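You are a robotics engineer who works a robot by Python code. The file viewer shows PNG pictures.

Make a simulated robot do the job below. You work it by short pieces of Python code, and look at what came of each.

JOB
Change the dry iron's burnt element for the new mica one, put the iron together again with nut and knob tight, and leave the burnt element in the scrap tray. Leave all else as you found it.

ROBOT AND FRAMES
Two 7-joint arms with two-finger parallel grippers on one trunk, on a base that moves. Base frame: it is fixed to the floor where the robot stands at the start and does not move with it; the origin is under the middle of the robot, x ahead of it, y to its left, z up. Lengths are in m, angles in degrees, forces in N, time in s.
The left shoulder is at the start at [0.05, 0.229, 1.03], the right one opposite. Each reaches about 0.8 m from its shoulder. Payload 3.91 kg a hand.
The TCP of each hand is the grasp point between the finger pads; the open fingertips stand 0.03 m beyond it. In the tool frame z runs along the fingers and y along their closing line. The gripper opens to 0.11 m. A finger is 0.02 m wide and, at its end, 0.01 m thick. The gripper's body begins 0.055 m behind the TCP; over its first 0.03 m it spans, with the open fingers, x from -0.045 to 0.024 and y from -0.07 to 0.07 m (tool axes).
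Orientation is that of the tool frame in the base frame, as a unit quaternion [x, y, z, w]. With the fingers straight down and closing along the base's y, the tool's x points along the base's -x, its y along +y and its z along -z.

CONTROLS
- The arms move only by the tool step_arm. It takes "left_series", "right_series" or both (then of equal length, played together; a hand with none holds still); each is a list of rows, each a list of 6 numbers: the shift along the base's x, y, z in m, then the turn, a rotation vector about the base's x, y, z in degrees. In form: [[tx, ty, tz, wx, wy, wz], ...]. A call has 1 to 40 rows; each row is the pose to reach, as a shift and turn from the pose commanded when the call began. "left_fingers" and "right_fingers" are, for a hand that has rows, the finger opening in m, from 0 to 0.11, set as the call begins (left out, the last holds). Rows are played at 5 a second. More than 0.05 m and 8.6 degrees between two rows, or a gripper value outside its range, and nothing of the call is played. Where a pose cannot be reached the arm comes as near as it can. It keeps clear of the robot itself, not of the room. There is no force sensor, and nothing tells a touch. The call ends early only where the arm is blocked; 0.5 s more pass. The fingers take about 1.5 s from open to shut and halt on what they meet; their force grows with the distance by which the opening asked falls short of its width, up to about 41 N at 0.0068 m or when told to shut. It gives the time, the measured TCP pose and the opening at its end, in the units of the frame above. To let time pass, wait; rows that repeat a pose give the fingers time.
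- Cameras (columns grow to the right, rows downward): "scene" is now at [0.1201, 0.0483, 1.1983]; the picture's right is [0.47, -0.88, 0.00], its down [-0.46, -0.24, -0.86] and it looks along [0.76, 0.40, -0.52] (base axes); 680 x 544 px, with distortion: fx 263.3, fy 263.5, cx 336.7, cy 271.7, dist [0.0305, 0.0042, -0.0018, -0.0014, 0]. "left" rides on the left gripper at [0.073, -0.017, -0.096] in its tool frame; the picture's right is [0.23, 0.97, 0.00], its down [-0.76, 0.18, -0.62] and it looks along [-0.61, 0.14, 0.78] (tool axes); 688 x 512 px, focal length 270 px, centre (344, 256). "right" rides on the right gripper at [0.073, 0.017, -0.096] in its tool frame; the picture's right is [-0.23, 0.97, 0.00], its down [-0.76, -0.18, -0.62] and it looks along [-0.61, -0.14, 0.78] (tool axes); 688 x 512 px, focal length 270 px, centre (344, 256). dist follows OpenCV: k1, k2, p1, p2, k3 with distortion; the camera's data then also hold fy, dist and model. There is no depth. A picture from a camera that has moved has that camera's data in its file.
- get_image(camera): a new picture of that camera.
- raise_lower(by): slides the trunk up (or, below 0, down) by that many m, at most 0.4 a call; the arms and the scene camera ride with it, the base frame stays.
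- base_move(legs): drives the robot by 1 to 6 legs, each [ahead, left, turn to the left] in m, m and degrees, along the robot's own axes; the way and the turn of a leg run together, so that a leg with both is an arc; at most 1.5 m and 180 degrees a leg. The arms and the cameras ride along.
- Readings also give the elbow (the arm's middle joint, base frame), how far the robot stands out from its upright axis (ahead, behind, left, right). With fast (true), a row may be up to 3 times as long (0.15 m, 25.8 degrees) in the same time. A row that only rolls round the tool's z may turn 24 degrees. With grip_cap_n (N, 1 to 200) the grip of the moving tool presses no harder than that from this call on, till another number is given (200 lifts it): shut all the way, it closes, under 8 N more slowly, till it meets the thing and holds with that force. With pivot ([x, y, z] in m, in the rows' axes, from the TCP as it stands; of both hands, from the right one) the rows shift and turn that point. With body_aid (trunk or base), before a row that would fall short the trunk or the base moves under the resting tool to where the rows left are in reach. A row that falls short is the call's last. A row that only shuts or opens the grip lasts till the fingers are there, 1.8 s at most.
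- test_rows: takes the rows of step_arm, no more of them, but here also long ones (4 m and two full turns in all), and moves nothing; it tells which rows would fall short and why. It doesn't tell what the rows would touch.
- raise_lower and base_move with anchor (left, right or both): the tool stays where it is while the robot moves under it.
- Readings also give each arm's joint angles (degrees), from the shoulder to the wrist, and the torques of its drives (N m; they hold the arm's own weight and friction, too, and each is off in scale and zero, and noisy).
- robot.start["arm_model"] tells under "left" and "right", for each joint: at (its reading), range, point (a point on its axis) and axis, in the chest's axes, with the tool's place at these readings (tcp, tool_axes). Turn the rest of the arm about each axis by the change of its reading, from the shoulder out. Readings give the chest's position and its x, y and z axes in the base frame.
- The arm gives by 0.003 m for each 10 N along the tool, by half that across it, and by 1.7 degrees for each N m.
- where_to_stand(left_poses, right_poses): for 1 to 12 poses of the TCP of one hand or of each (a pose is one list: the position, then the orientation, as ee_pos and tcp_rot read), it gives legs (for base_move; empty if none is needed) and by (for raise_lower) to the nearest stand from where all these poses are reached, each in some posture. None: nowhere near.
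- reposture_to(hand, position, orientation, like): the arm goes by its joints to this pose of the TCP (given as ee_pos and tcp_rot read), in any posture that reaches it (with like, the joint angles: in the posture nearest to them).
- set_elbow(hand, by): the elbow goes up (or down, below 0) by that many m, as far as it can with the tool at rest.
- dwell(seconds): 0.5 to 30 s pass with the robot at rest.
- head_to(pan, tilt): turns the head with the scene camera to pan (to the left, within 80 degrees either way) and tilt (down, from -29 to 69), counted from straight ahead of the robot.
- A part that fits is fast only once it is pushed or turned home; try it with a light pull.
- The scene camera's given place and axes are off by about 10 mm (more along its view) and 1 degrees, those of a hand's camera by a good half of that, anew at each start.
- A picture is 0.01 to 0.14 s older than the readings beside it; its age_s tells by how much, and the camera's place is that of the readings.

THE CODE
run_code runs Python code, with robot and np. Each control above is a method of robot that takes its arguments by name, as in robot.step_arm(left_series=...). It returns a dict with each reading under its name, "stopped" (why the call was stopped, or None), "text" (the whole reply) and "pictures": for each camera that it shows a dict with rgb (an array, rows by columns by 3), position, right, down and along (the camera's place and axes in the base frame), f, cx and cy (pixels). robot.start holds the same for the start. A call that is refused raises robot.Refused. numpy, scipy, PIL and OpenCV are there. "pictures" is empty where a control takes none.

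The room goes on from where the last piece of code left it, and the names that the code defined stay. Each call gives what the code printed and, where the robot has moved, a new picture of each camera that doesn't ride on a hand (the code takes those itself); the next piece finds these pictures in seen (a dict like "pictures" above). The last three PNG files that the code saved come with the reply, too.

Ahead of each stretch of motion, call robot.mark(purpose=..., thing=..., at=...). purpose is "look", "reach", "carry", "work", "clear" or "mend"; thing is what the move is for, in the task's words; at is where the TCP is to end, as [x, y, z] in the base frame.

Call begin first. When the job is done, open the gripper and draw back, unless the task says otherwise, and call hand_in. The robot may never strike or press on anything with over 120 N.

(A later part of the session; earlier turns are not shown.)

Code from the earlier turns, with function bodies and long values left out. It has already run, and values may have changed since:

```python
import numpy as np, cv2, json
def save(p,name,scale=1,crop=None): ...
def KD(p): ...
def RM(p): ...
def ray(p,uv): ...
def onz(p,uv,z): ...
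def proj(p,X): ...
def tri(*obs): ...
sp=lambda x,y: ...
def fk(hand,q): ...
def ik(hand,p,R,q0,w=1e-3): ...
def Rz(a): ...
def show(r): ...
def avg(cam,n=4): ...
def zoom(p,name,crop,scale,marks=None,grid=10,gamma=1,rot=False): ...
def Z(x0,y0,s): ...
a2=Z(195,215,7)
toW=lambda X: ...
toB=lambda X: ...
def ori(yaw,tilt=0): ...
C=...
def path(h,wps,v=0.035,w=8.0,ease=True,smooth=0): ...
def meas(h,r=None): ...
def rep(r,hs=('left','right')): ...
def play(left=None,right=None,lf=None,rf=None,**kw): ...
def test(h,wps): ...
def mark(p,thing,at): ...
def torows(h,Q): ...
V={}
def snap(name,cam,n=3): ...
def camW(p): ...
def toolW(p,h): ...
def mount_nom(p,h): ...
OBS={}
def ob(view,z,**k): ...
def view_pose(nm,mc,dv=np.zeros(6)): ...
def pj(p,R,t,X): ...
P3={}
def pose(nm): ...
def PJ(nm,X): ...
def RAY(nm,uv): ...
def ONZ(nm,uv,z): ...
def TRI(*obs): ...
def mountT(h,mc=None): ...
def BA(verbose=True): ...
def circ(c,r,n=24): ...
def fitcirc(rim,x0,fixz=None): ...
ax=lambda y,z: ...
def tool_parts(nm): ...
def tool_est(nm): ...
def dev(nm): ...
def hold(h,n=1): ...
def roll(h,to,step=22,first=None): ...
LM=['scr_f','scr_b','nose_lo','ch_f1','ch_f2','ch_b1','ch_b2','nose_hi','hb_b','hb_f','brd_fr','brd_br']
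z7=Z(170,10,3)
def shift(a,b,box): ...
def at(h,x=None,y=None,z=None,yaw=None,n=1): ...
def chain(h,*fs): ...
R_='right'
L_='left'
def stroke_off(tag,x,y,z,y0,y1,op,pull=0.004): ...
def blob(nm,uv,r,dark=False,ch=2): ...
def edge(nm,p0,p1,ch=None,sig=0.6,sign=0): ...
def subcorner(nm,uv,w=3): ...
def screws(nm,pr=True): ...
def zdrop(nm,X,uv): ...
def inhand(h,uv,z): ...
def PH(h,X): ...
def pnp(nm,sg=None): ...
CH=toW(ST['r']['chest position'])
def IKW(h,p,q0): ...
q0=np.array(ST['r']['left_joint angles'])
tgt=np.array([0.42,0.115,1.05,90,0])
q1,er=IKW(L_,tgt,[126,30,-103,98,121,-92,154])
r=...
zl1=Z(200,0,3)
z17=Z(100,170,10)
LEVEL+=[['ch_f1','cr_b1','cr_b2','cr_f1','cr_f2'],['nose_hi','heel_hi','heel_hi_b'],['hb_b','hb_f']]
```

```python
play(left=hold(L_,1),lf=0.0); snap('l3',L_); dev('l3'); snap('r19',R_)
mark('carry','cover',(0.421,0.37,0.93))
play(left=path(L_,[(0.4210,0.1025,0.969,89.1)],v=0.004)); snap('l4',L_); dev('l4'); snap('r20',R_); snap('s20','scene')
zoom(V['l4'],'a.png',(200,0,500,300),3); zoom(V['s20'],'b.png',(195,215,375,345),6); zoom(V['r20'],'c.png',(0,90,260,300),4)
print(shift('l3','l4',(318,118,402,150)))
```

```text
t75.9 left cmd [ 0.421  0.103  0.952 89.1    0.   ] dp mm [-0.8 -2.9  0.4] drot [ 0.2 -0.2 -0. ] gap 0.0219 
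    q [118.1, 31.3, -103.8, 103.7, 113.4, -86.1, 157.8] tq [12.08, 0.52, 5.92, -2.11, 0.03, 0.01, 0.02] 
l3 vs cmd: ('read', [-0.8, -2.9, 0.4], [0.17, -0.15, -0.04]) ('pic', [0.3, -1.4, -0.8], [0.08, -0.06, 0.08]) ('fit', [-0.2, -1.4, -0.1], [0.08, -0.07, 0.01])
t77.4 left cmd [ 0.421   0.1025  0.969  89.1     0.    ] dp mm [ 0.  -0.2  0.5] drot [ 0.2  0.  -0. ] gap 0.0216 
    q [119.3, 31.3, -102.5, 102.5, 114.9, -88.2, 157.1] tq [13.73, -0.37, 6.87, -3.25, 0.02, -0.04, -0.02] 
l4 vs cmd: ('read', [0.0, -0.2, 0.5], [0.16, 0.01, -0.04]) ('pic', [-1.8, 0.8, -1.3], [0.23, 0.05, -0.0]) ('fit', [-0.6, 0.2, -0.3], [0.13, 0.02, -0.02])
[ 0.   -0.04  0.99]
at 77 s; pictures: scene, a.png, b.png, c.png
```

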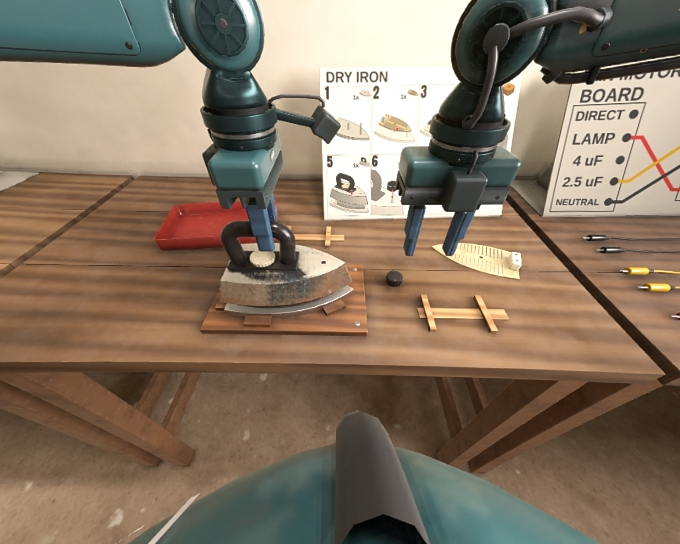

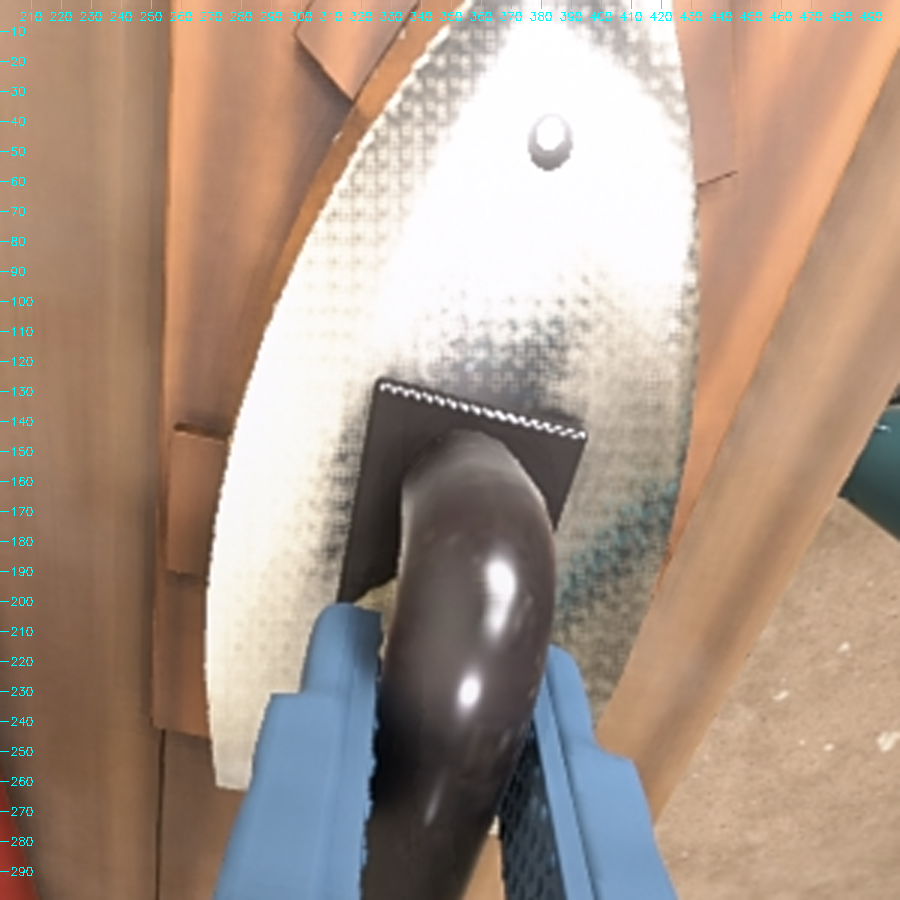

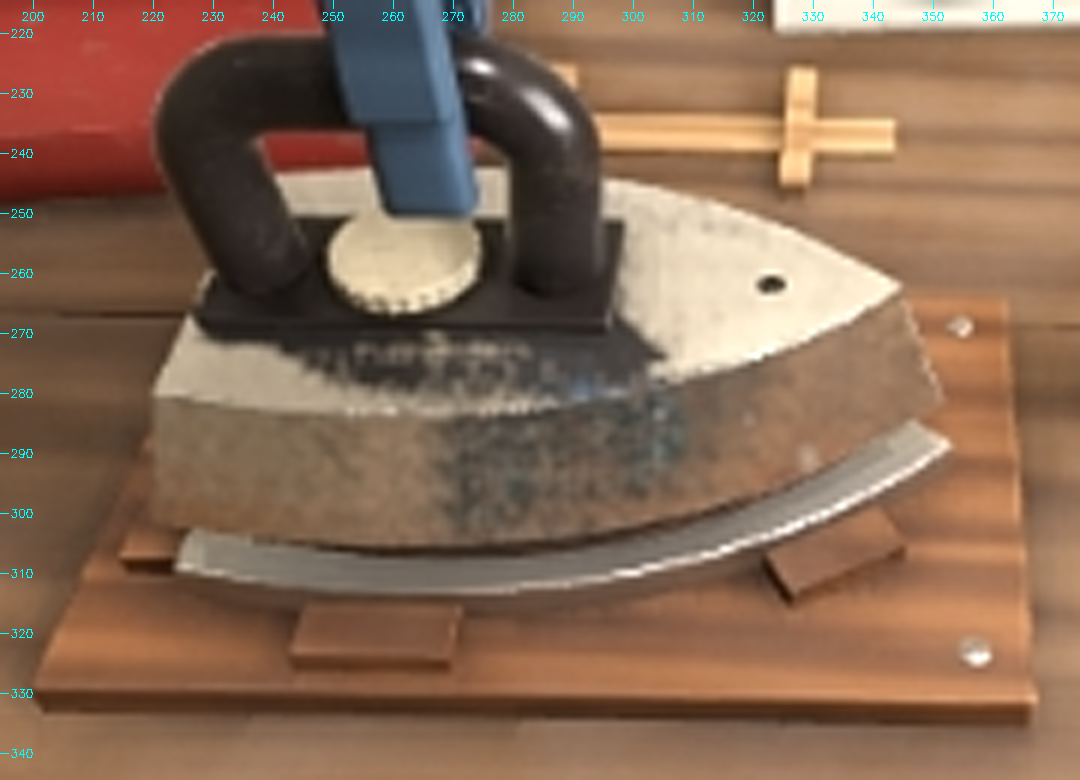

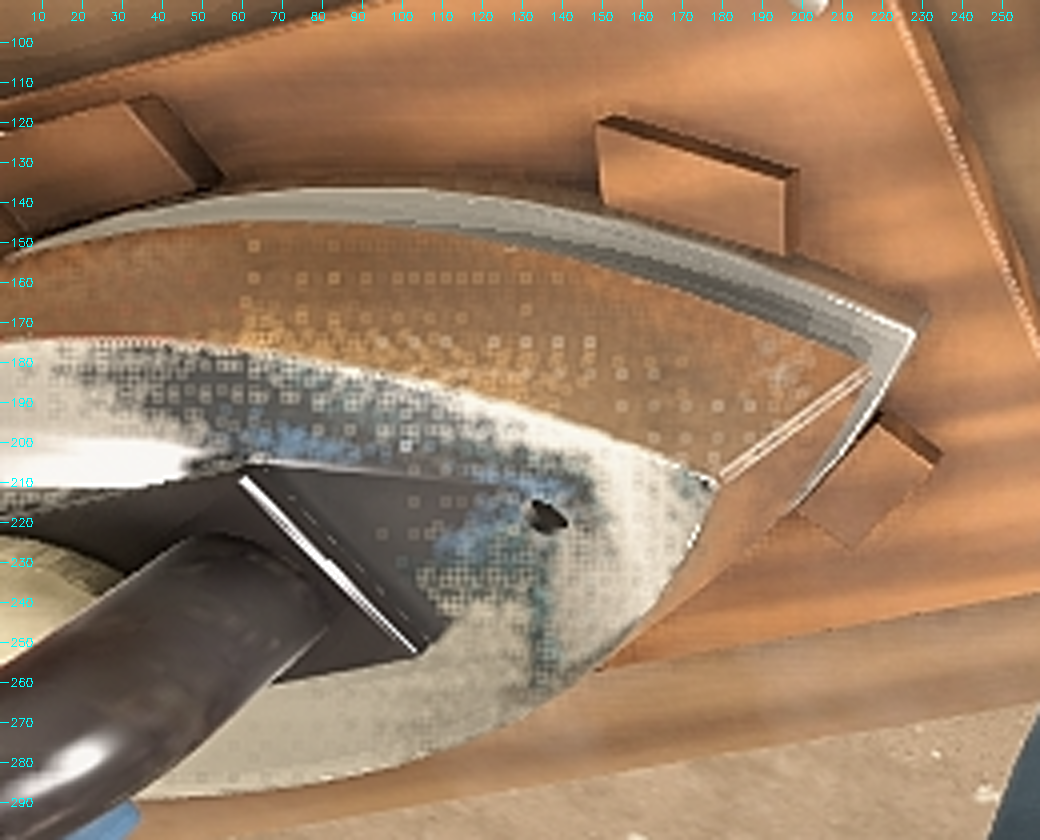

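```python
COV=np.array([0.42,0.375,0.929,89.1])
play(left=path(L_,[(0.4210,0.1025,1.005,89.1),(0.421,0.103,1.03,89.1),(0.421,0.16,1.035,89.1),(0.42,0.33,1.01,89.1),(0.42,0.375,0.97,89.1),(0.42,0.375,0.94,89.1),(0.42,0.375,0.9275,89.1)],v=[0.01,0.015,0.03,0.035,0.025,0.012,0.005],smooth=1))
snap('l5',L_); dev('l5'); snap('r21',R_); snap('s21','scene')
zoom(V['s21'],'b.png',(195,225,375,345),7); zoom(V['r21'],'c.png',(0,90,260,300),4); zoom(V['l5'],'a.png',(200,0,500,300),3)
print(shift('l3','l5',(318,118,402,150)))
```

```text
t81.9 left cmd [ 0.42    0.375   0.9275 89.1     0.    ] dp mm [-0.  -0.8  0.5] drot [ 0.2  0.  -0. ] gap 0.0216 
    q [118.6, 71.0, -108.3, 103.8, 100.8, -96.4, 121.0] tq [10.47, -3.59, 6.98, -1.17, -0.09, 0.04, -0.01] 
l5 vs cmd: ('read', [-0.0, -0.8, 0.5], [0.16, 0.01, -0.04]) ('pic', [-0.7, 1.1, -0.6], [0.11, -0.07, -0.03]) ('fit', [-0.3, 0.1, -0.0], [0.09, -0.02, -0.02])
[ 0.45 -0.2   0.92]
at 82 s; pictures: scene, b.png, c.png, a.png
```

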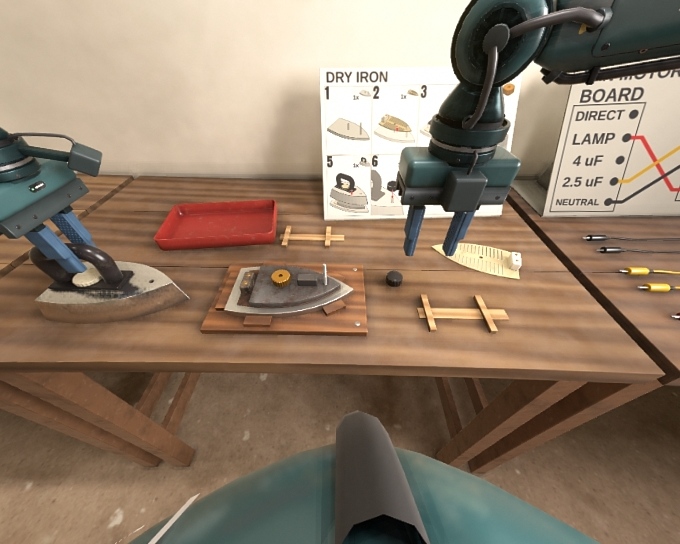

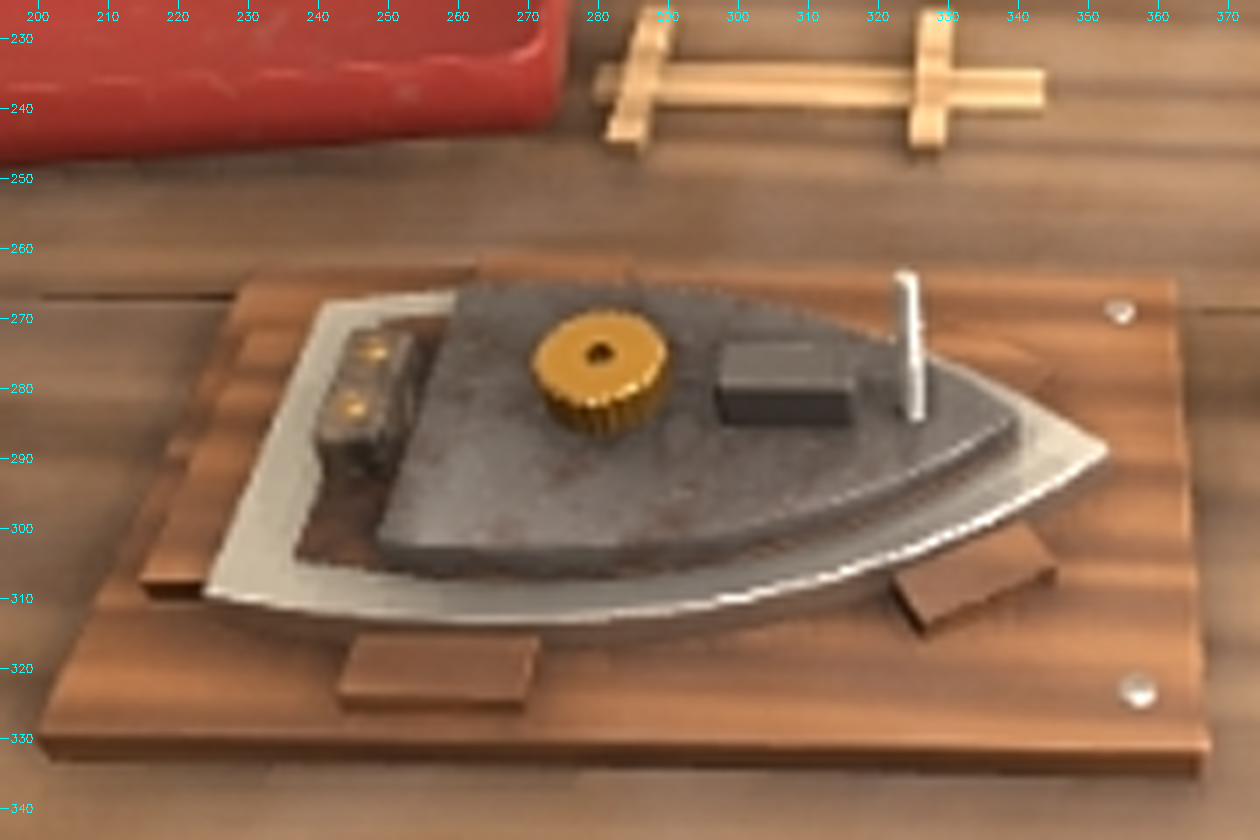

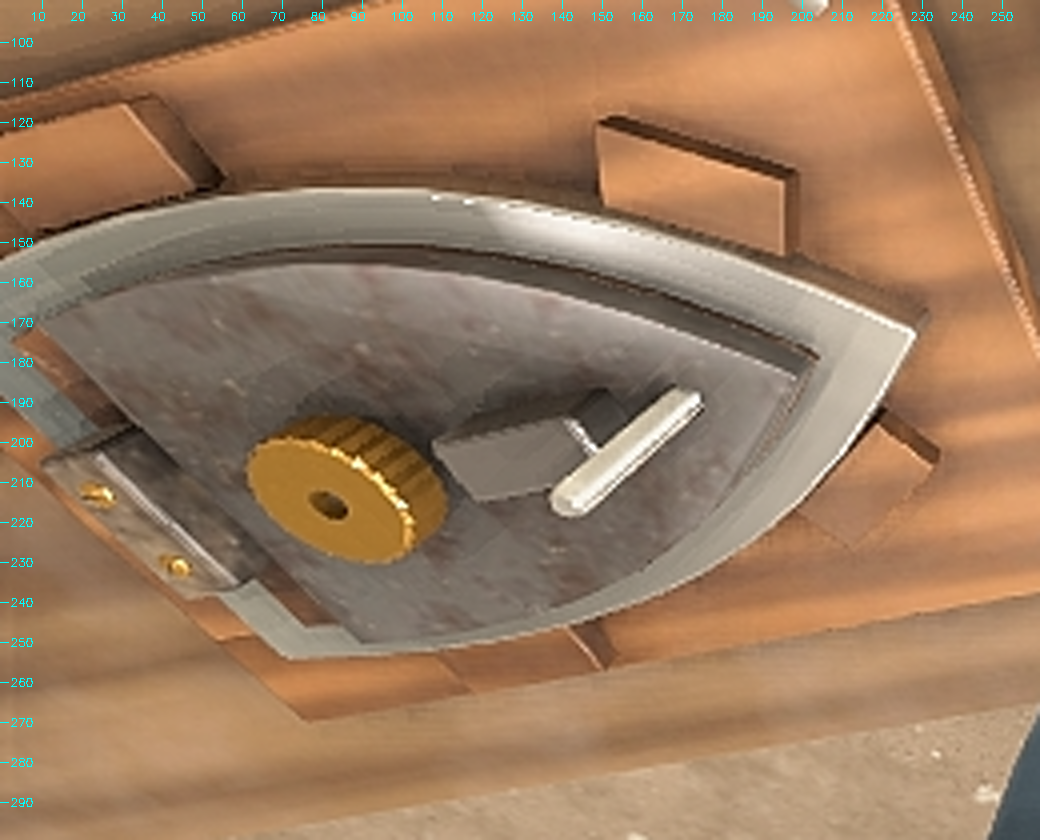

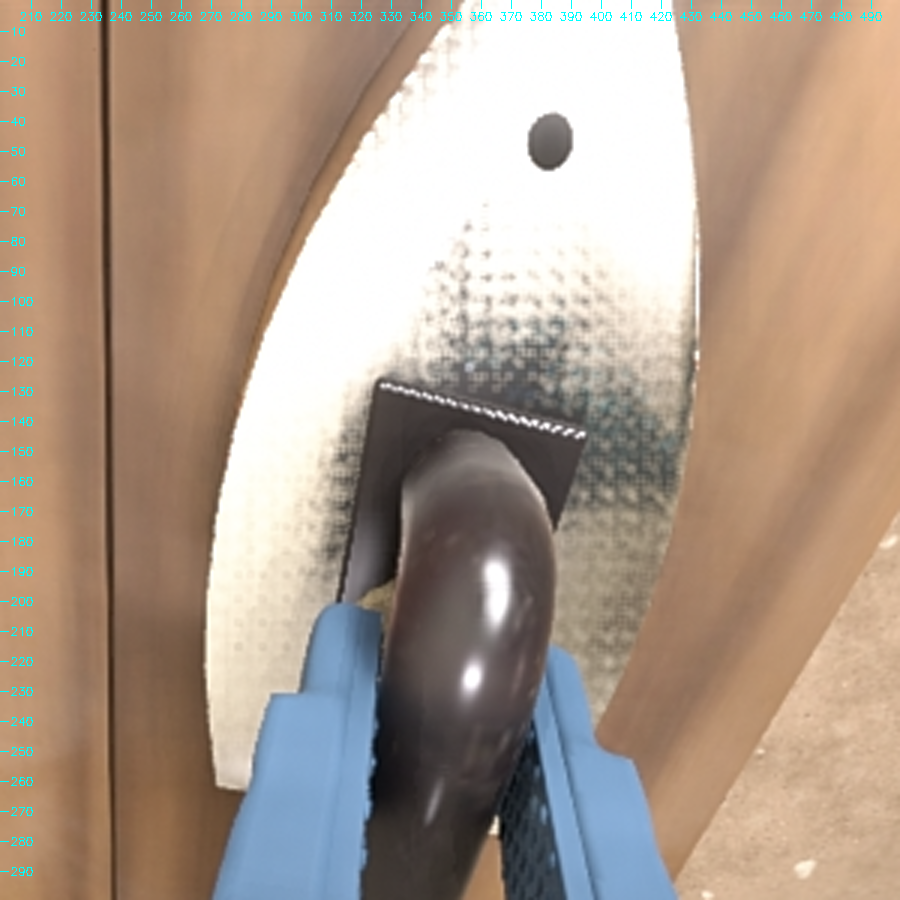

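```python
zs=Z(195,225,7); zr=Z(0,90,4)
V['r21']['w']=(1,1,1)
screws('r21')
ob('r21',zr,nut=(329,505),stud1=(566,503),nose_lo=(914,332),ch_b1=(785,181),ch_b2=(597,127),ch_f1=(933,470),cr_b1=(129,105),o_t1=(177,567),o_t2=(96,495),lug_a=(564,420),lug_b=(433,446),lug_c=(478,502),pl_tip=(797,378),pl_cb=(47,321),pl_cf=(363,643),sole_cf=(287,658),brd_fl=(304,719),stud1_base=(686,400))
ob('s21',zs,nut=(600,353),stud1=(907,276),nose_lo=(1109,450),scr_b=(1120,311),scr_f=(1138,691),o_t1=(352,407),o_t2=(374,351),lug_a=(852,344),lug_b=(724,342),lug_c=(716,384),pl_tip=(1017,412),pl_cb=(458,289),pl_cf=(377,540),sole_cf=(205,592),brd_fl=(40,737),stud1_base=(916,414),ch_f1=(1057,571),ch_f2=(924,626),cr_f1=(524,698),cr_f2=(338,696),brd_fr=(1210,746))
LEVEL+=[['lug_a','lug_b','lug_c'],['pl_tip','pl_cb','pl_cf','stud1_base'],['o_t1','o_t2'],['sole_cf','nose_lo']]
BA(['nut','stud1','stud1_base','o_t1','o_t2','lug_a','lug_b','lug_c','pl_tip','pl_cb','pl_cf','sole_cf','nose_lo'])
NU=fitcirc({'r21':[zr(*u) for u in[(247,475),(262,515),(310,550),(370,564),(408,550),(412,520),(385,480),(340,452),(290,440),(258,448)]],'s21':[zs(*u) for u in[(533,364),(560,325),(605,310),(650,322),(668,352),(645,390),(598,402),(555,392)]]},np.r_[P3['nut'],0.015])
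```

```text
r21 scr_f [264.4 224.6] [-0.4  0.4] old [0. 0.]
r21 scr_b [201.   86.9] [-0.   0.7] old [0. 0.]
cost 123.76249556945434 n 670 finger [0.0099 0.0298 0.0008]
scene [-7.3  2.4  7.4] [ 0.96  0.04 -0.01] +- [1.2 1.6 1.2] [0.16 0.15 0.12]
left [-0.9 -3.2  5.6] [ 0.31 -0.05  0.11] +- [0.6 0.9 1. ] [0.18 0.18 0.13]
right [-4.   4.2 -3.5] [-0.19  0.45  0.19] +- [0.2 0.8 0.9] [0.07 0.08 0.08]
S1 rms 0.29 dv [-0.1 -0.2  0.3] [ 0.06 -0.02  0.01] [('nose_hi', [0.1, -1.1])]
S2 rms 0.27 dv [ 0.1 -0.3  0.2] [-0.02  0.01  0.04] []
l1 rms 0.41 dv [-0.  -0.4 -0.2] [-0.03 -0.    0.  ] [('stud1', [1.2, -0.6])]
r0 rms 0.1 dv [0.1 0.1 0. ] [ 0.01 -0.02 -0.  ] []
r1 rms 0.14 dv [0.  0.6 0. ] [ 0.06 -0.02 -0.09] []
r10 rms 0.2 dv [-0.6  0.4 -0.1] [ 0.04  0.07 -0.07] []
r13 rms 0.11 dv [-0.  -0.  -0.1] [ 0.01  0.01 -0.01] []
r14 rms 0.25 dv [-0.1  0.3 -0.2] [0.04 0.02 0.03] []
r15 rms 0.15 dv [ 0.1 -0.3 -0.1] [-0.09 -0.01 -0.09] []
r16 rms 0.07 dv [-0.2 -0.3 -0.1] [-0.02 -0.01  0.04] []
r17 rms 0.3 dv [-0.1  0.1  0.2] [ 0.13 -0.01  0.2 ] []
r2 rms 0.26 dv [-0.4 -0.2 -0.4] [-0.05  0.06 -0.03] [('knob_top', [1.0, -0.0])]
r21 rms 0.28 dv [ 0.3 -0.4  0.2] [ 0.01 -0.08  0.06] [('brd_fl', [1.2, 0.4])]
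r3 rms 0.21 dv [0.3 0.1 0.6] [-0.05 -0.   -0.04] []
r4 rms 0.25 dv [-0.3  0.2 -0.4] [0.01 0.02 0.05] []
r5 rms 0.2 dv [-0.3 -0.2  0.1] [-0.02  0.03  0.04] []
r6 rms 0.19 dv [0.2 0.2 0. ] [ 0.02 -0.02 -0.02] []
r7 rms 0.3 dv [ 0.1 -0.3  0.2] [ 0.01  0.02 -0.13] []
r9 rms 0.26 dv [0.9 0.2 0.2] [ 0.01 -0.11  0.06] []
s17 rms 0.34 dv [-0.2  0.3 -0. ] [ 0.   -0.01  0.02] []
s21 rms 0.36 dv [ 0.3  0.2 -0.6] [-0.02  0.01 -0.06] []
nose_lo [ 0.4186 -0.0201  0.8421] [0.2 0.2 1.3]
stud1 [0.4195 0.0275 0.895 ] [0.3 0.3 1.2]
nut [0.421  0.0962 0.8719] [0.4 0.7 1.3]
o_t1 [0.4125 0.1517 0.8631] [0.5 0.7 1.3]
o_t2 [0.431  0.1517 0.8632] [0.5 0.7 1.3]
lug_a [0.4259 0.0398 0.8695] [0.4 0.5 1.3]
lug_b [0.4267 0.0688 0.8694] [0.4 0.5 1.3]
lug_c [0.4139 0.0694 0.8693] [0.4 0.5 1.3]
pl_tip [0.4189 0.0016 0.8538] [0.4 0.4 1.3]
pl_cb [0.462  0.1388 0.8536] [0.4 0.7 1.3]
pl_cf [0.3813 0.1409 0.8538] [0.5 0.7 1.3]
sole_cf [0.3759 0.1793 0.8422] [0.5 0.7 1.3]
stud1_base [0.4196 0.0262 0.8538] [0.4 0.5 1.3]
circle [0.4206 0.096  0.8717 0.0147] rms mm 0.45
at 82 s; pictures: none, as the robot has not moved
```

```python
NX,NY=0.4207,0.0964
mark('reach','nut',(NX,NY,0.892))
Ql=chain(L_,lambda:hold(L_,3),lambda:path(L_,[(0.42,0.375,0.975,89.1),(0.415,0.36,1.0,60),(0.41,0.33,1.0,0)],v=[0.02,0.02,0.02],smooth=1))
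Qr=path(R_,[(0.418,0.0,0.965,-225),(NX,NY,0.945,-271),(NX,NY,0.925,-271)],v=[0.025,0.025,0.012],smooth=1)
play(left=Ql,right=Qr,lf=0.042,rf=0.038); snap('r22',R_); snap('l6',L_); snap('s22','scene'); dev('r22')
zoom(V['r22'],'a.png',(240,20,470,290),4,marks=PJ('r22',[P3[k] for k in['nut','lug_a','lug_b','lug_c','stud1','stud1_base','o_t1','o_t2','cr_b1','cr_f1','pl_cb','pl_cf']]))
save(V['l6'],'b.png',1.6)
```

```text
t85.9 left cmd [0.41 0.33 1.   0.   0.  ] dp mm [-1.3 -0.8 -1.2] drot [ 0.1 -0.1 -0.2] gap 0.0413 
    q [121.3, 64.9, -98.8, 103.9, 107.7, -105.8, 40.2] tq [8.8, -4.47, 5.91, -1.22, 0.01, -0.07, -0.02] 
t85.9 right cmd [   0.4207    0.0964    0.925  -271.        0.    ] dp mm [-0.4  0.6  0.4] drot [-0.1  0.2  0.1] gap 0.0375 
    q [127.7, -9.5, -120.8, 77.2, -41.9, 69.9, 157.7] tq [12.18, 4.35, 4.54, -4.02, -0.08, 0.06, -0.05] 
r22 vs cmd: ('read', [-0.4, 0.6, 0.4], [-0.1, 0.24, 0.06]) ('pic', [0.2, 0.4, -0.4], [-0.08, 0.23, 0.0]) ('fit', [-0.1, 0.3, 0.0], [-0.06, 0.16, 0.02])
at 86 s; pictures: scene, a.png, b.png
```

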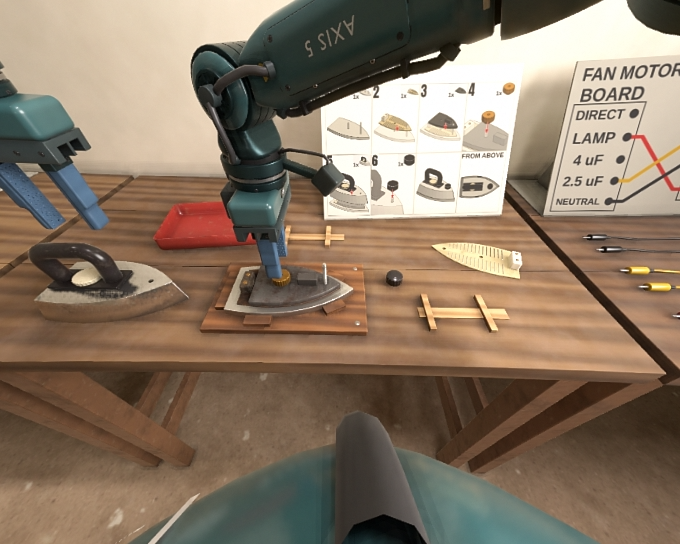

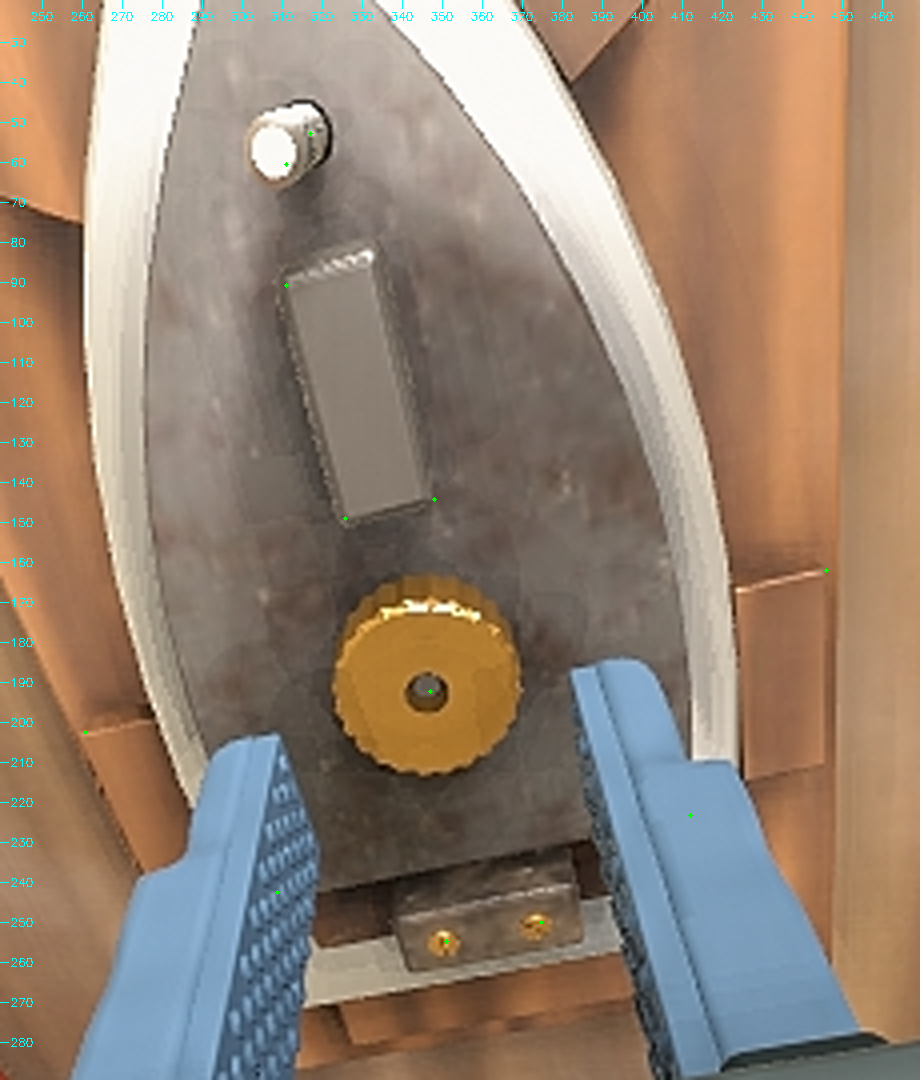

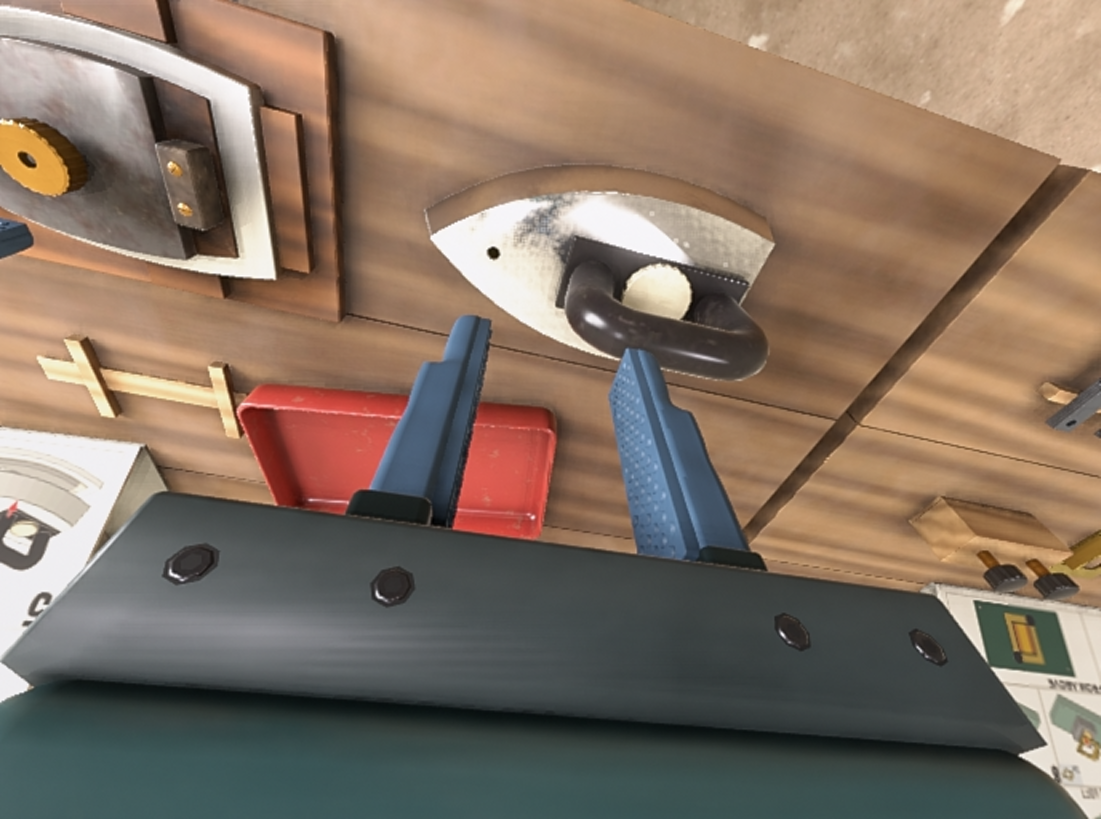

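```python
z22=Z(240,20,4)
ob('r22',z22,nut=(427.5,693),stud1=(273,153),o_t1=(535,927),o_t2=(444,943),lug_a=(281,283),lug_b=(345,526),lug_c=(432,502),cr_b1=(81,734),cr_f1=(824,572),cr_f2=(824,763))
for k in[('l1','stud1'),('r17','stud1'),('r21','stud1'),('s17','stud1'),('s21','stud1')]: OBS.pop(k)
zoom(V['l6'],'a.png',(0,0,230,210),5,marks=PJ('l6',[P3[k] for k in['nut','o_t1','o_t2','cr_f2','cr_b2','pl_cb','pl_cf','brd_fl','brd_bl','sole_cf']]))
zoom(V['r21'],'b.png',(125,175,190,230),14,marks=PJ('r21',[[0.4195,0.0266,z] for z in(0.854,0.89,0.895,0.9)]))
zoom(V['s21'],'c.png',(305,255,345,295),20,marks=PJ('s21',[[0.4195,0.0266,z] for z in(0.854,0.89,0.895,0.9)]))
```

```text
at 86 s; pictures: a.png, b.png, c.png
```

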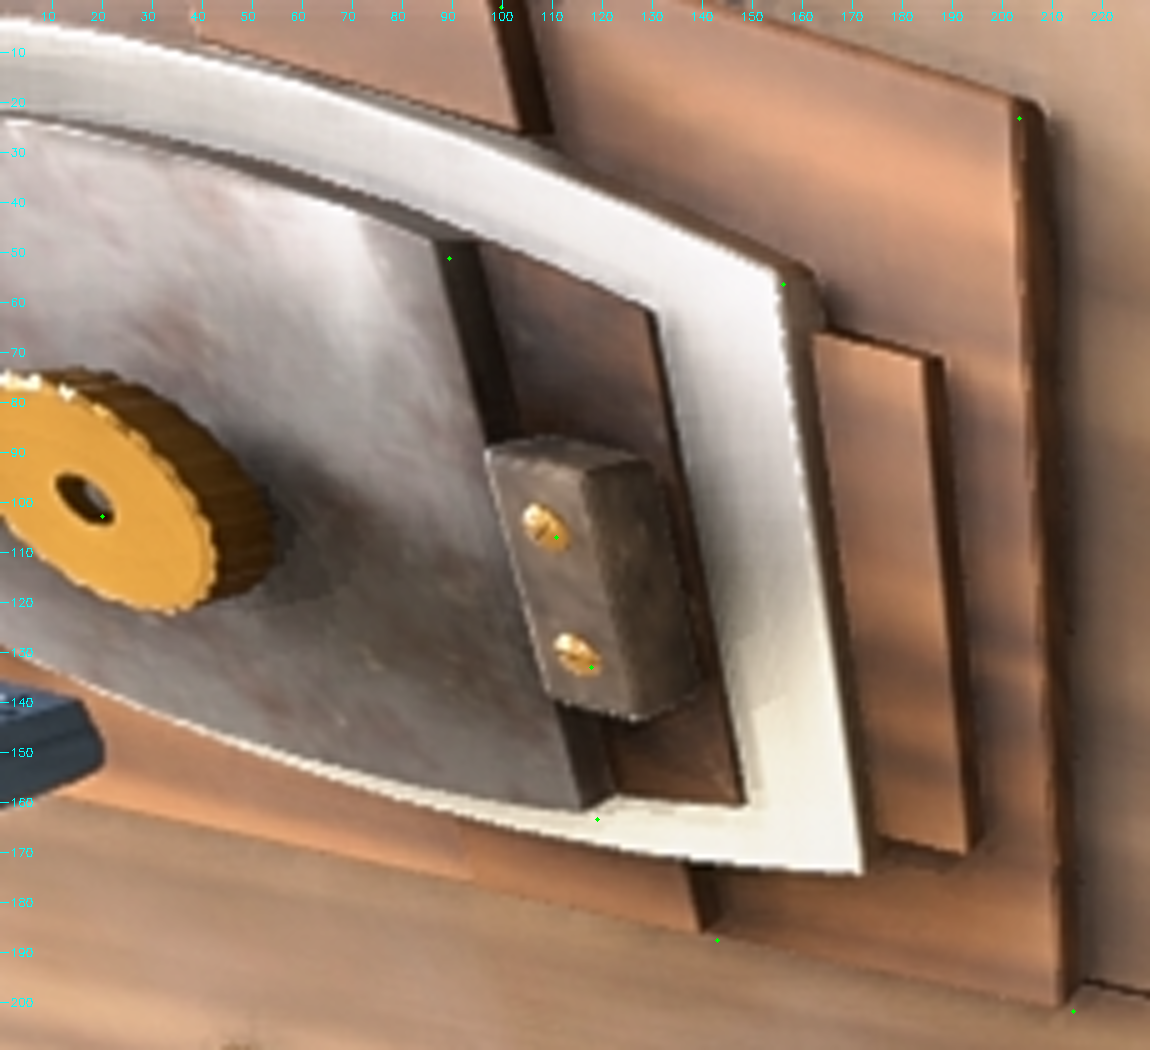

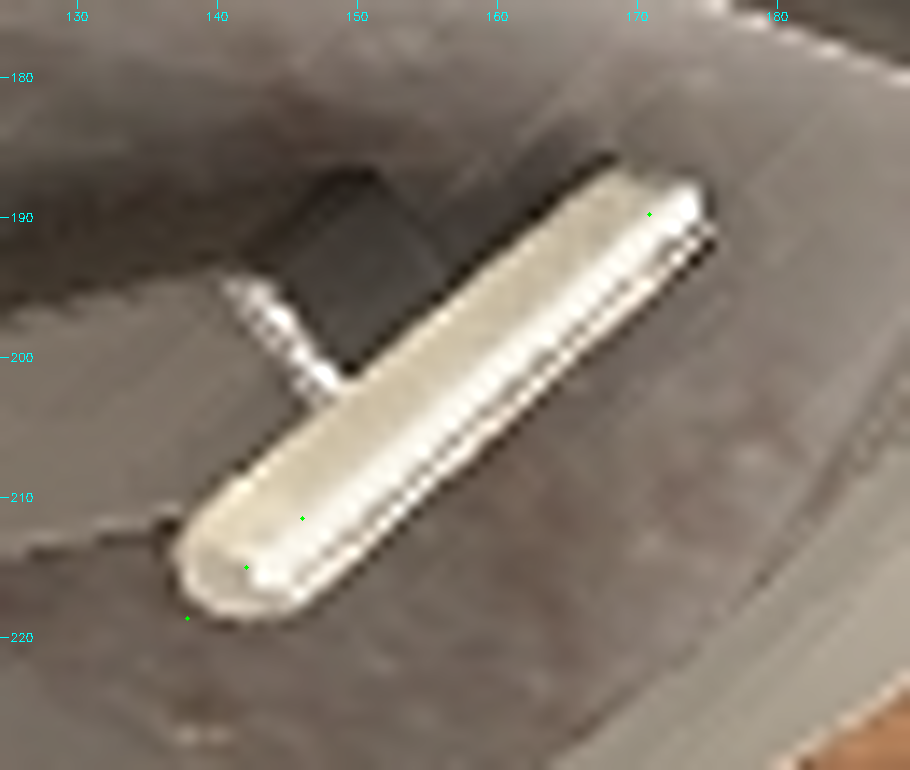

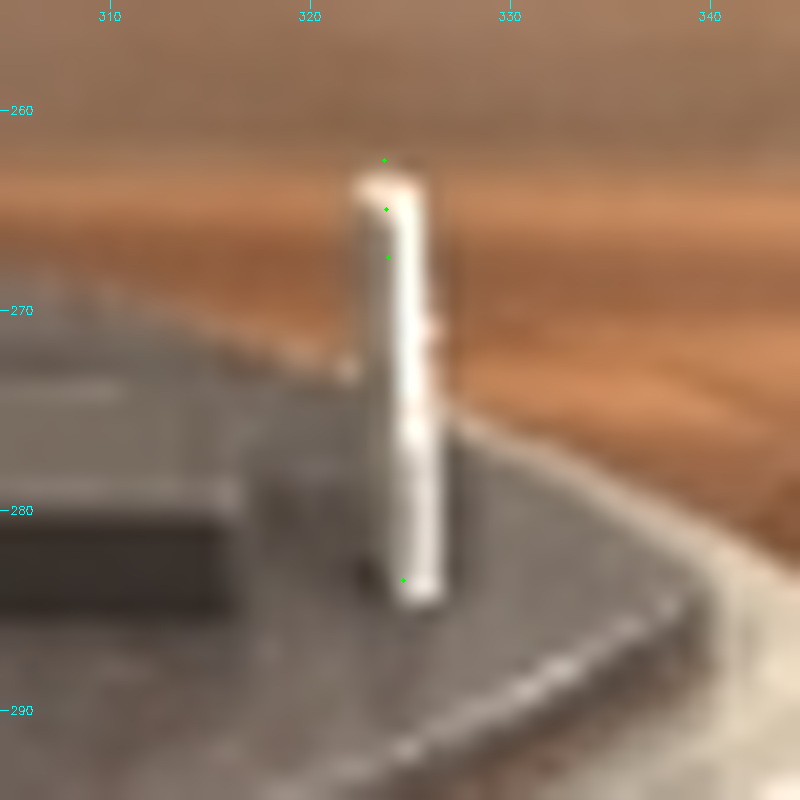

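```python
z6=Z(0,0,5)
ob('l6',z6,nut=(85,499),o_t1=(547,527),o_t2=(578,654),pl_cf=(434,240),pl_cb=(579,809),sole_cf=(776,267),brd_fl=(1009,98),brd_bl=(1060,1005),cr_b2=(700,931))
ob('r21',Z(125,175,14),stud1=(225,580)); ob('s21',Z(305,255,20),stud1=(386,192))
BA(['nut','stud1','stud1_base','o_t1','o_t2','lug_a','lug_b','lug_c','pl_tip','pl_cb','pl_cf','sole_cf','nose_lo'])
NU=fitcirc({'r22':[z22(*u) for u in[(334,690),(345,735),(380,765),(425,775),(475,762),(508,730),(522,688),(510,645),(470,612),(425,603),(380,615),(348,645)]],'r21':[zr(*u) for u in[(247,475),(262,515),(310,550),(370,564),(408,550),(412,520),(385,480),(340,452),(290,440),(258,448)]]},NU)
print('lug end',[ONZ('r22',z22(*u),P3['lug_b'][2]) for u in[(345,527),(388,515),(432,503)]])
for n,u in dict(a=(396,912),b=(577,882),c=(585,940),d=(411,972)).items(): print('block top',ONZ('r22',z22(*u),P3['o_t1'][2]-0.001))
print('fingers',[inhand(R_,z22(*u),0.0298) for u in[(573,670),(640,660),(279,735),(222,745)]],[inhand(R_,z22(*u),z) for u,z in[((690,757),0.012),((187,857),0.012),((690,757),0.008),((187,857),0.008)]])
zoom(V['r22'],'a.png',(370,170,440,260),10)
```

```text
cost 125.01206344334207 n 714 finger [0.0096 0.0298 0.0008]
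scene [-6.3  1.8  7.2] [ 0.93 -0.07 -0.04] +- [1.2 1.5 1.1] [0.16 0.14 0.11]
left [-1.9 -2.9  6. ] [0.33 0.28 0.04] +- [0.5 0.8 0.9] [0.14 0.13 0.1 ]
right [-4.   4.4 -3.7] [-0.2   0.49  0.12] +- [0.2 0.8 0.9] [0.07 0.07 0.07]
S1 rms 0.29 dv [ 0.  -0.2  0.2] [ 0.07 -0.02 -0.01] [('nose_hi', [0.1, -1.1])]
S2 rms 0.27 dv [ 0.1 -0.1  0.2] [-0.03  0.01  0.04] []
l1 rms 0.26 dv [ 0.2 -0.3 -0.2] [-0.06 -0.02 -0.05] []
l6 rms 0.12 dv [0.3 0.2 0.1] [ 0.01 -0.04  0.1 ] []
r0 rms 0.1 dv [0.2 0.1 0.1] [ 0.01 -0.05 -0.  ] []
r1 rms 0.13 dv [ 0.1  0.6 -0. ] [ 0.06 -0.03 -0.09] []
r10 rms 0.19 dv [-0.6  0.4 -0.1] [ 0.04  0.07 -0.07] []
r13 rms 0.11 dv [-0.  -0.1 -0.1] [ 0.    0.01 -0.01] []
r14 rms 0.25 dv [-0.1  0.2 -0.2] [0.04 0.02 0.03] []
r15 rms 0.15 dv [ 0.  -0.2 -0. ] [-0.08 -0.01 -0.08] []
r16 rms 0.06 dv [-0.2 -0.2 -0.1] [-0.01  0.    0.04] []
r17 rms 0.26 dv [-0.1  0.2  0.2] [ 0.13 -0.03  0.21] []
r2 rms 0.26 dv [-0.5 -0.1 -0.4] [-0.06  0.07 -0.02] [('knob_top', [1.1, -0.0])]
r21 rms 0.38 dv [ 0.4 -0.3  0.2] [ 0.04 -0.07  0.02] [('brd_fl', [1.6, 0.7])]
r22 rms 0.23 dv [-0.5 -0.1 -0.4] [-0.01  0.02  0.02] []
r3 rms 0.21 dv [0.2 0.1 0.6] [-0.05  0.01 -0.04] []
r4 rms 0.25 dv [-0.3  0.2 -0.3] [0.01 0.02 0.05] []
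r5 rms 0.2 dv [-0.3 -0.2  0.1] [-0.03  0.03  0.04] []
r6 rms 0.18 dv [0.1 0.2 0.1] [ 0.02 -0.01 -0.03] []
r7 rms 0.33 dv [ 0.1 -0.4  0.3] [ 0.02  0.03 -0.11] []
r9 rms 0.27 dv [0.9 0.2 0.2] [ 0.   -0.11  0.06] []
s17 rms 0.33 dv [-0.1  0.2 -0.2] [ 0.01 -0.    0.01] []
s21 rms 0.31 dv [ 0.1  0.2 -0.3] [-0.02  0.01 -0.03] [('pl_cb', [1.1, -0.0])]
nose_lo [ 0.4186 -0.0202  0.8426] [0.2 0.2 1.2]
nut [0.4209 0.0964 0.872 ] [0.3 0.3 1.2]
o_t1 [0.4127 0.152  0.8634] [0.3 0.4 1.2]
o_t2 [0.4308 0.1517 0.8636] [0.3 0.4 1.2]
lug_a [0.4259 0.0394 0.8701] [0.2 0.3 1.2]
lug_b [0.4265 0.0694 0.8698] [0.3 0.3 1.2]
lug_c [0.4138 0.0694 0.8698] [0.3 0.3 1.2]
pl_tip [0.4189 0.0014 0.8545] [0.3 0.4 1.2]
pl_cb [0.4618 0.1384 0.8543] [0.3 0.4 1.2]
pl_cf [0.3812 0.1409 0.8544] [0.3 0.4 1.2]
sole_cf [0.3755 0.1795 0.8426] [0.3 0.4 1.2]
stud1_base [0.4196 0.026  0.8545] [0.3 0.4 1.2]
stud1 [0.4198 0.0263 0.8973] [0.2 0.3 1.2]
circle [0.4208 0.0963 0.8721 0.0145] rms mm 0.38
lug end [array([0.4265, 0.0698, 0.8698]), array([0.4202, 0.0697, 0.8698]), array([0.4138, 0.0696, 0.8698])]
block top [0.4381 0.1429 0.8624]
block top [0.4037 0.1445 0.8624]
block top [0.4043 0.1585 0.8624]
block top [0.439  0.158  0.8624]
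fingers [array([0.0098, 0.0202, 0.0298]), array([0.0092, 0.0288, 0.0298]), array([ 0.0096, -0.0197,  0.0298]), array([ 0.0099, -0.0277,  0.0298])] [array([0.0043, 0.0313, 0.012 ]), array([ 0.0044, -0.0318,  0.012 ]), array([0.0067, 0.0306, 0.008 ]), array([ 0.0068, -0.0302,  0.008 ])]
at 86 s; pictures: a.png
```

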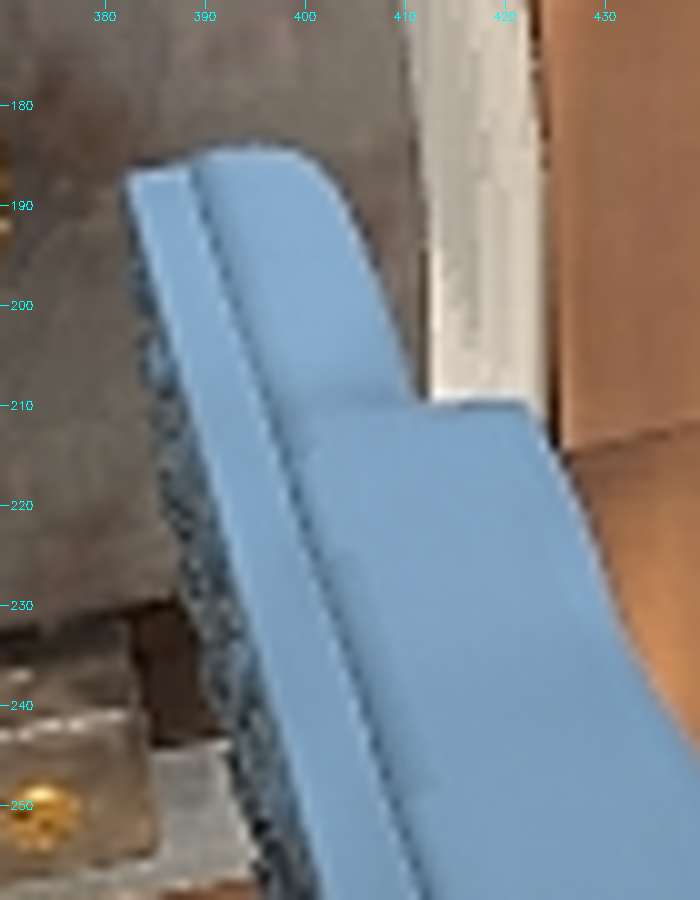

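```python
NX,NY=0.4211,0.0962
play(right=path(R_,[(NX,NY,0.8935,-277)],v=0.011)); snap('r23',R_); dev('r23')
def nut_hole(nm,guess,r=7):
    im=V[nm]['rgb'].astype(np.float32); x0,y0=int(guess[0])-r-3,int(guess[1])-r-3
    P=cv2.resize(im[y0:y0+2*r+7,x0:x0+2*r+7],None,fx=4,fy=4,interpolation=cv2.INTER_LINEAR); s=P[...,0]-P[...,2]
    bg=np.median(np.r_[s[0],s[-1],s[:,0],s[:,-1]]); m=(s<(bg+np.percentile(s,8))/2).astype(np.uint8)
    cs,_=cv2.findContours(m,cv2.RETR_EXTERNAL,cv2.CHAIN_APPROX_NONE); M=cv2.moments(cv2.convexHull(max(cs,key=cv2.contourArea)))
    return np.array([x0+(M['m10']/M['m00']+.5)/4-.5,y0+(M['m01']/M['m00']+.5)/4-.5])
u=nut_hole('r23',PJ('r23',P3['nut'])); print(u,inhand(R_,u,0.8935-0.872))
zoom(V['r23'],'a.png',(270,70,430,290),5,marks=np.vstack([u,PJ('r23',[P3[k] for k in['lug_a','lug_b','lug_c','stud1']])]))
print(robot.test_rows(right_series=torows(R_,roll(R_,60,step=23.5)))['text'])
```

```text
t86.9 right cmd [   0.4211    0.0962    0.8935 -277.        0.    ] dp mm [-1.3  0.9 -0.9] drot [-0.2  0.3 -0.2] gap 0.0375 
    q [125.8, -10.9, -123.8, 78.4, -42.0, 65.6, 164.1] tq [12.11, 3.65, 4.45, -4.03, -0.1, -0.02, 0.0] 
r23 vs cmd: ('read', [-1.3, 0.9, -0.9], [-0.17, 0.32, -0.23]) ('pic', [-0.4, 0.8, 0.3], [-0.08, 0.35, -0.22]) ('fit', [-0.6, 0.6, -0.2], [-0.08, 0.22, -0.15])
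[347.5947 217.5372] [ 0.0011 -0.0006  0.0215]
every row is in reach
at 87 s; pictures: scene, a.png
```

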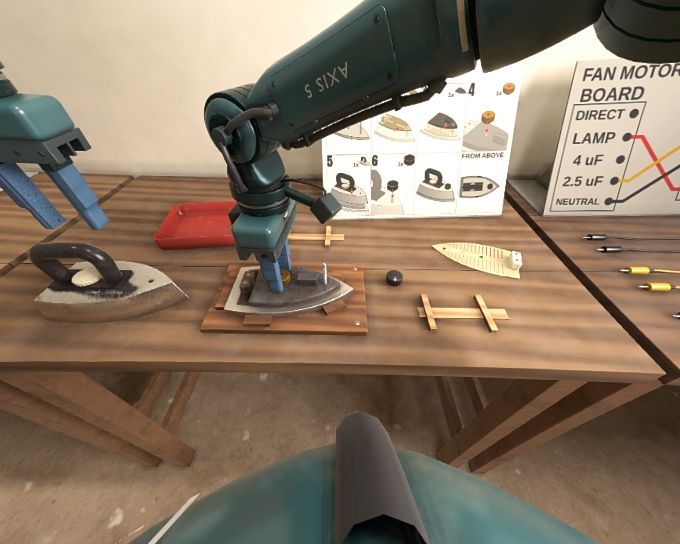

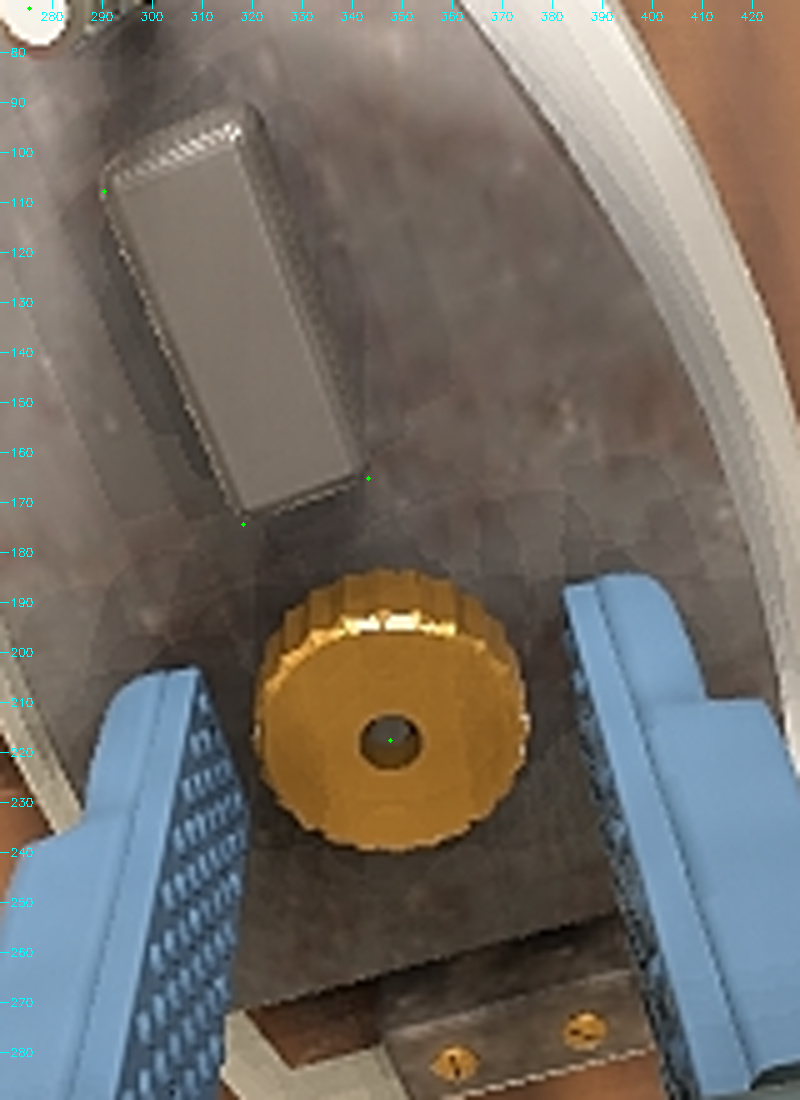

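```python
NX,NY=0.4214,0.0951
play(right=at(R_,NX,NY,n=4),rf=0.0); snap('r24',R_)
mark('work','nut (unscrew)',C[R_])
play(right=roll(R_,-218,step=14,first=[4])); snap('r25',R_); dev('r25'); snap('s25','scene')
for nm in('r24','r25'): u=nut_hole(nm,(349,218)); print(u,inhand(R_,u,0.0215))
zoom(V['r25'],'a.png',(290,120,450,270),7); zoom(V['s25'],'b.png',(250,250,340,310),11)
```

```text
t87.8 right cmd [   0.4214    0.0951    0.8935 -277.        0.    ] dp mm [-1.3  1.6 -0.7] drot [ 0.1 -0.1 -0.2] gap 0.0267 
    q [126.1, -10.8, -123.9, 78.8, -42.3, 65.1, 164.3] tq [12.15, 4.62, 3.66, -4.46, -0.39, 0.24, -0.06] 
t89.6 right cmd [   0.4214    0.0951    0.8935 -218.        0.    ] dp mm [-1.1  2.  -0.4] drot [ 0.1 -0.   0.2] gap 0.0267 
    q [119.1, -6.7, -115.0, 79.0, -54.2, 71.1, 110.8] tq [12.33, 4.33, 4.68, -3.36, -0.48, 0.66, -0.11] 
r25 vs cmd: ('read', [-1.1, 2.0, -0.4], [0.11, -0.03, 0.25]) ('pic', [-1.6, 0.9, -0.1], [0.09, -0.06, 0.07]) ('fit', [-0.9, 1.0, -0.2], [0.07, -0.03, 0.11])
[348.9899 218.4471] [ 0.0004 -0.      0.0215]
[349.1363 218.7842] [0.0002 0.     0.0215]
at 90 s; pictures: scene, a.png, b.png
```

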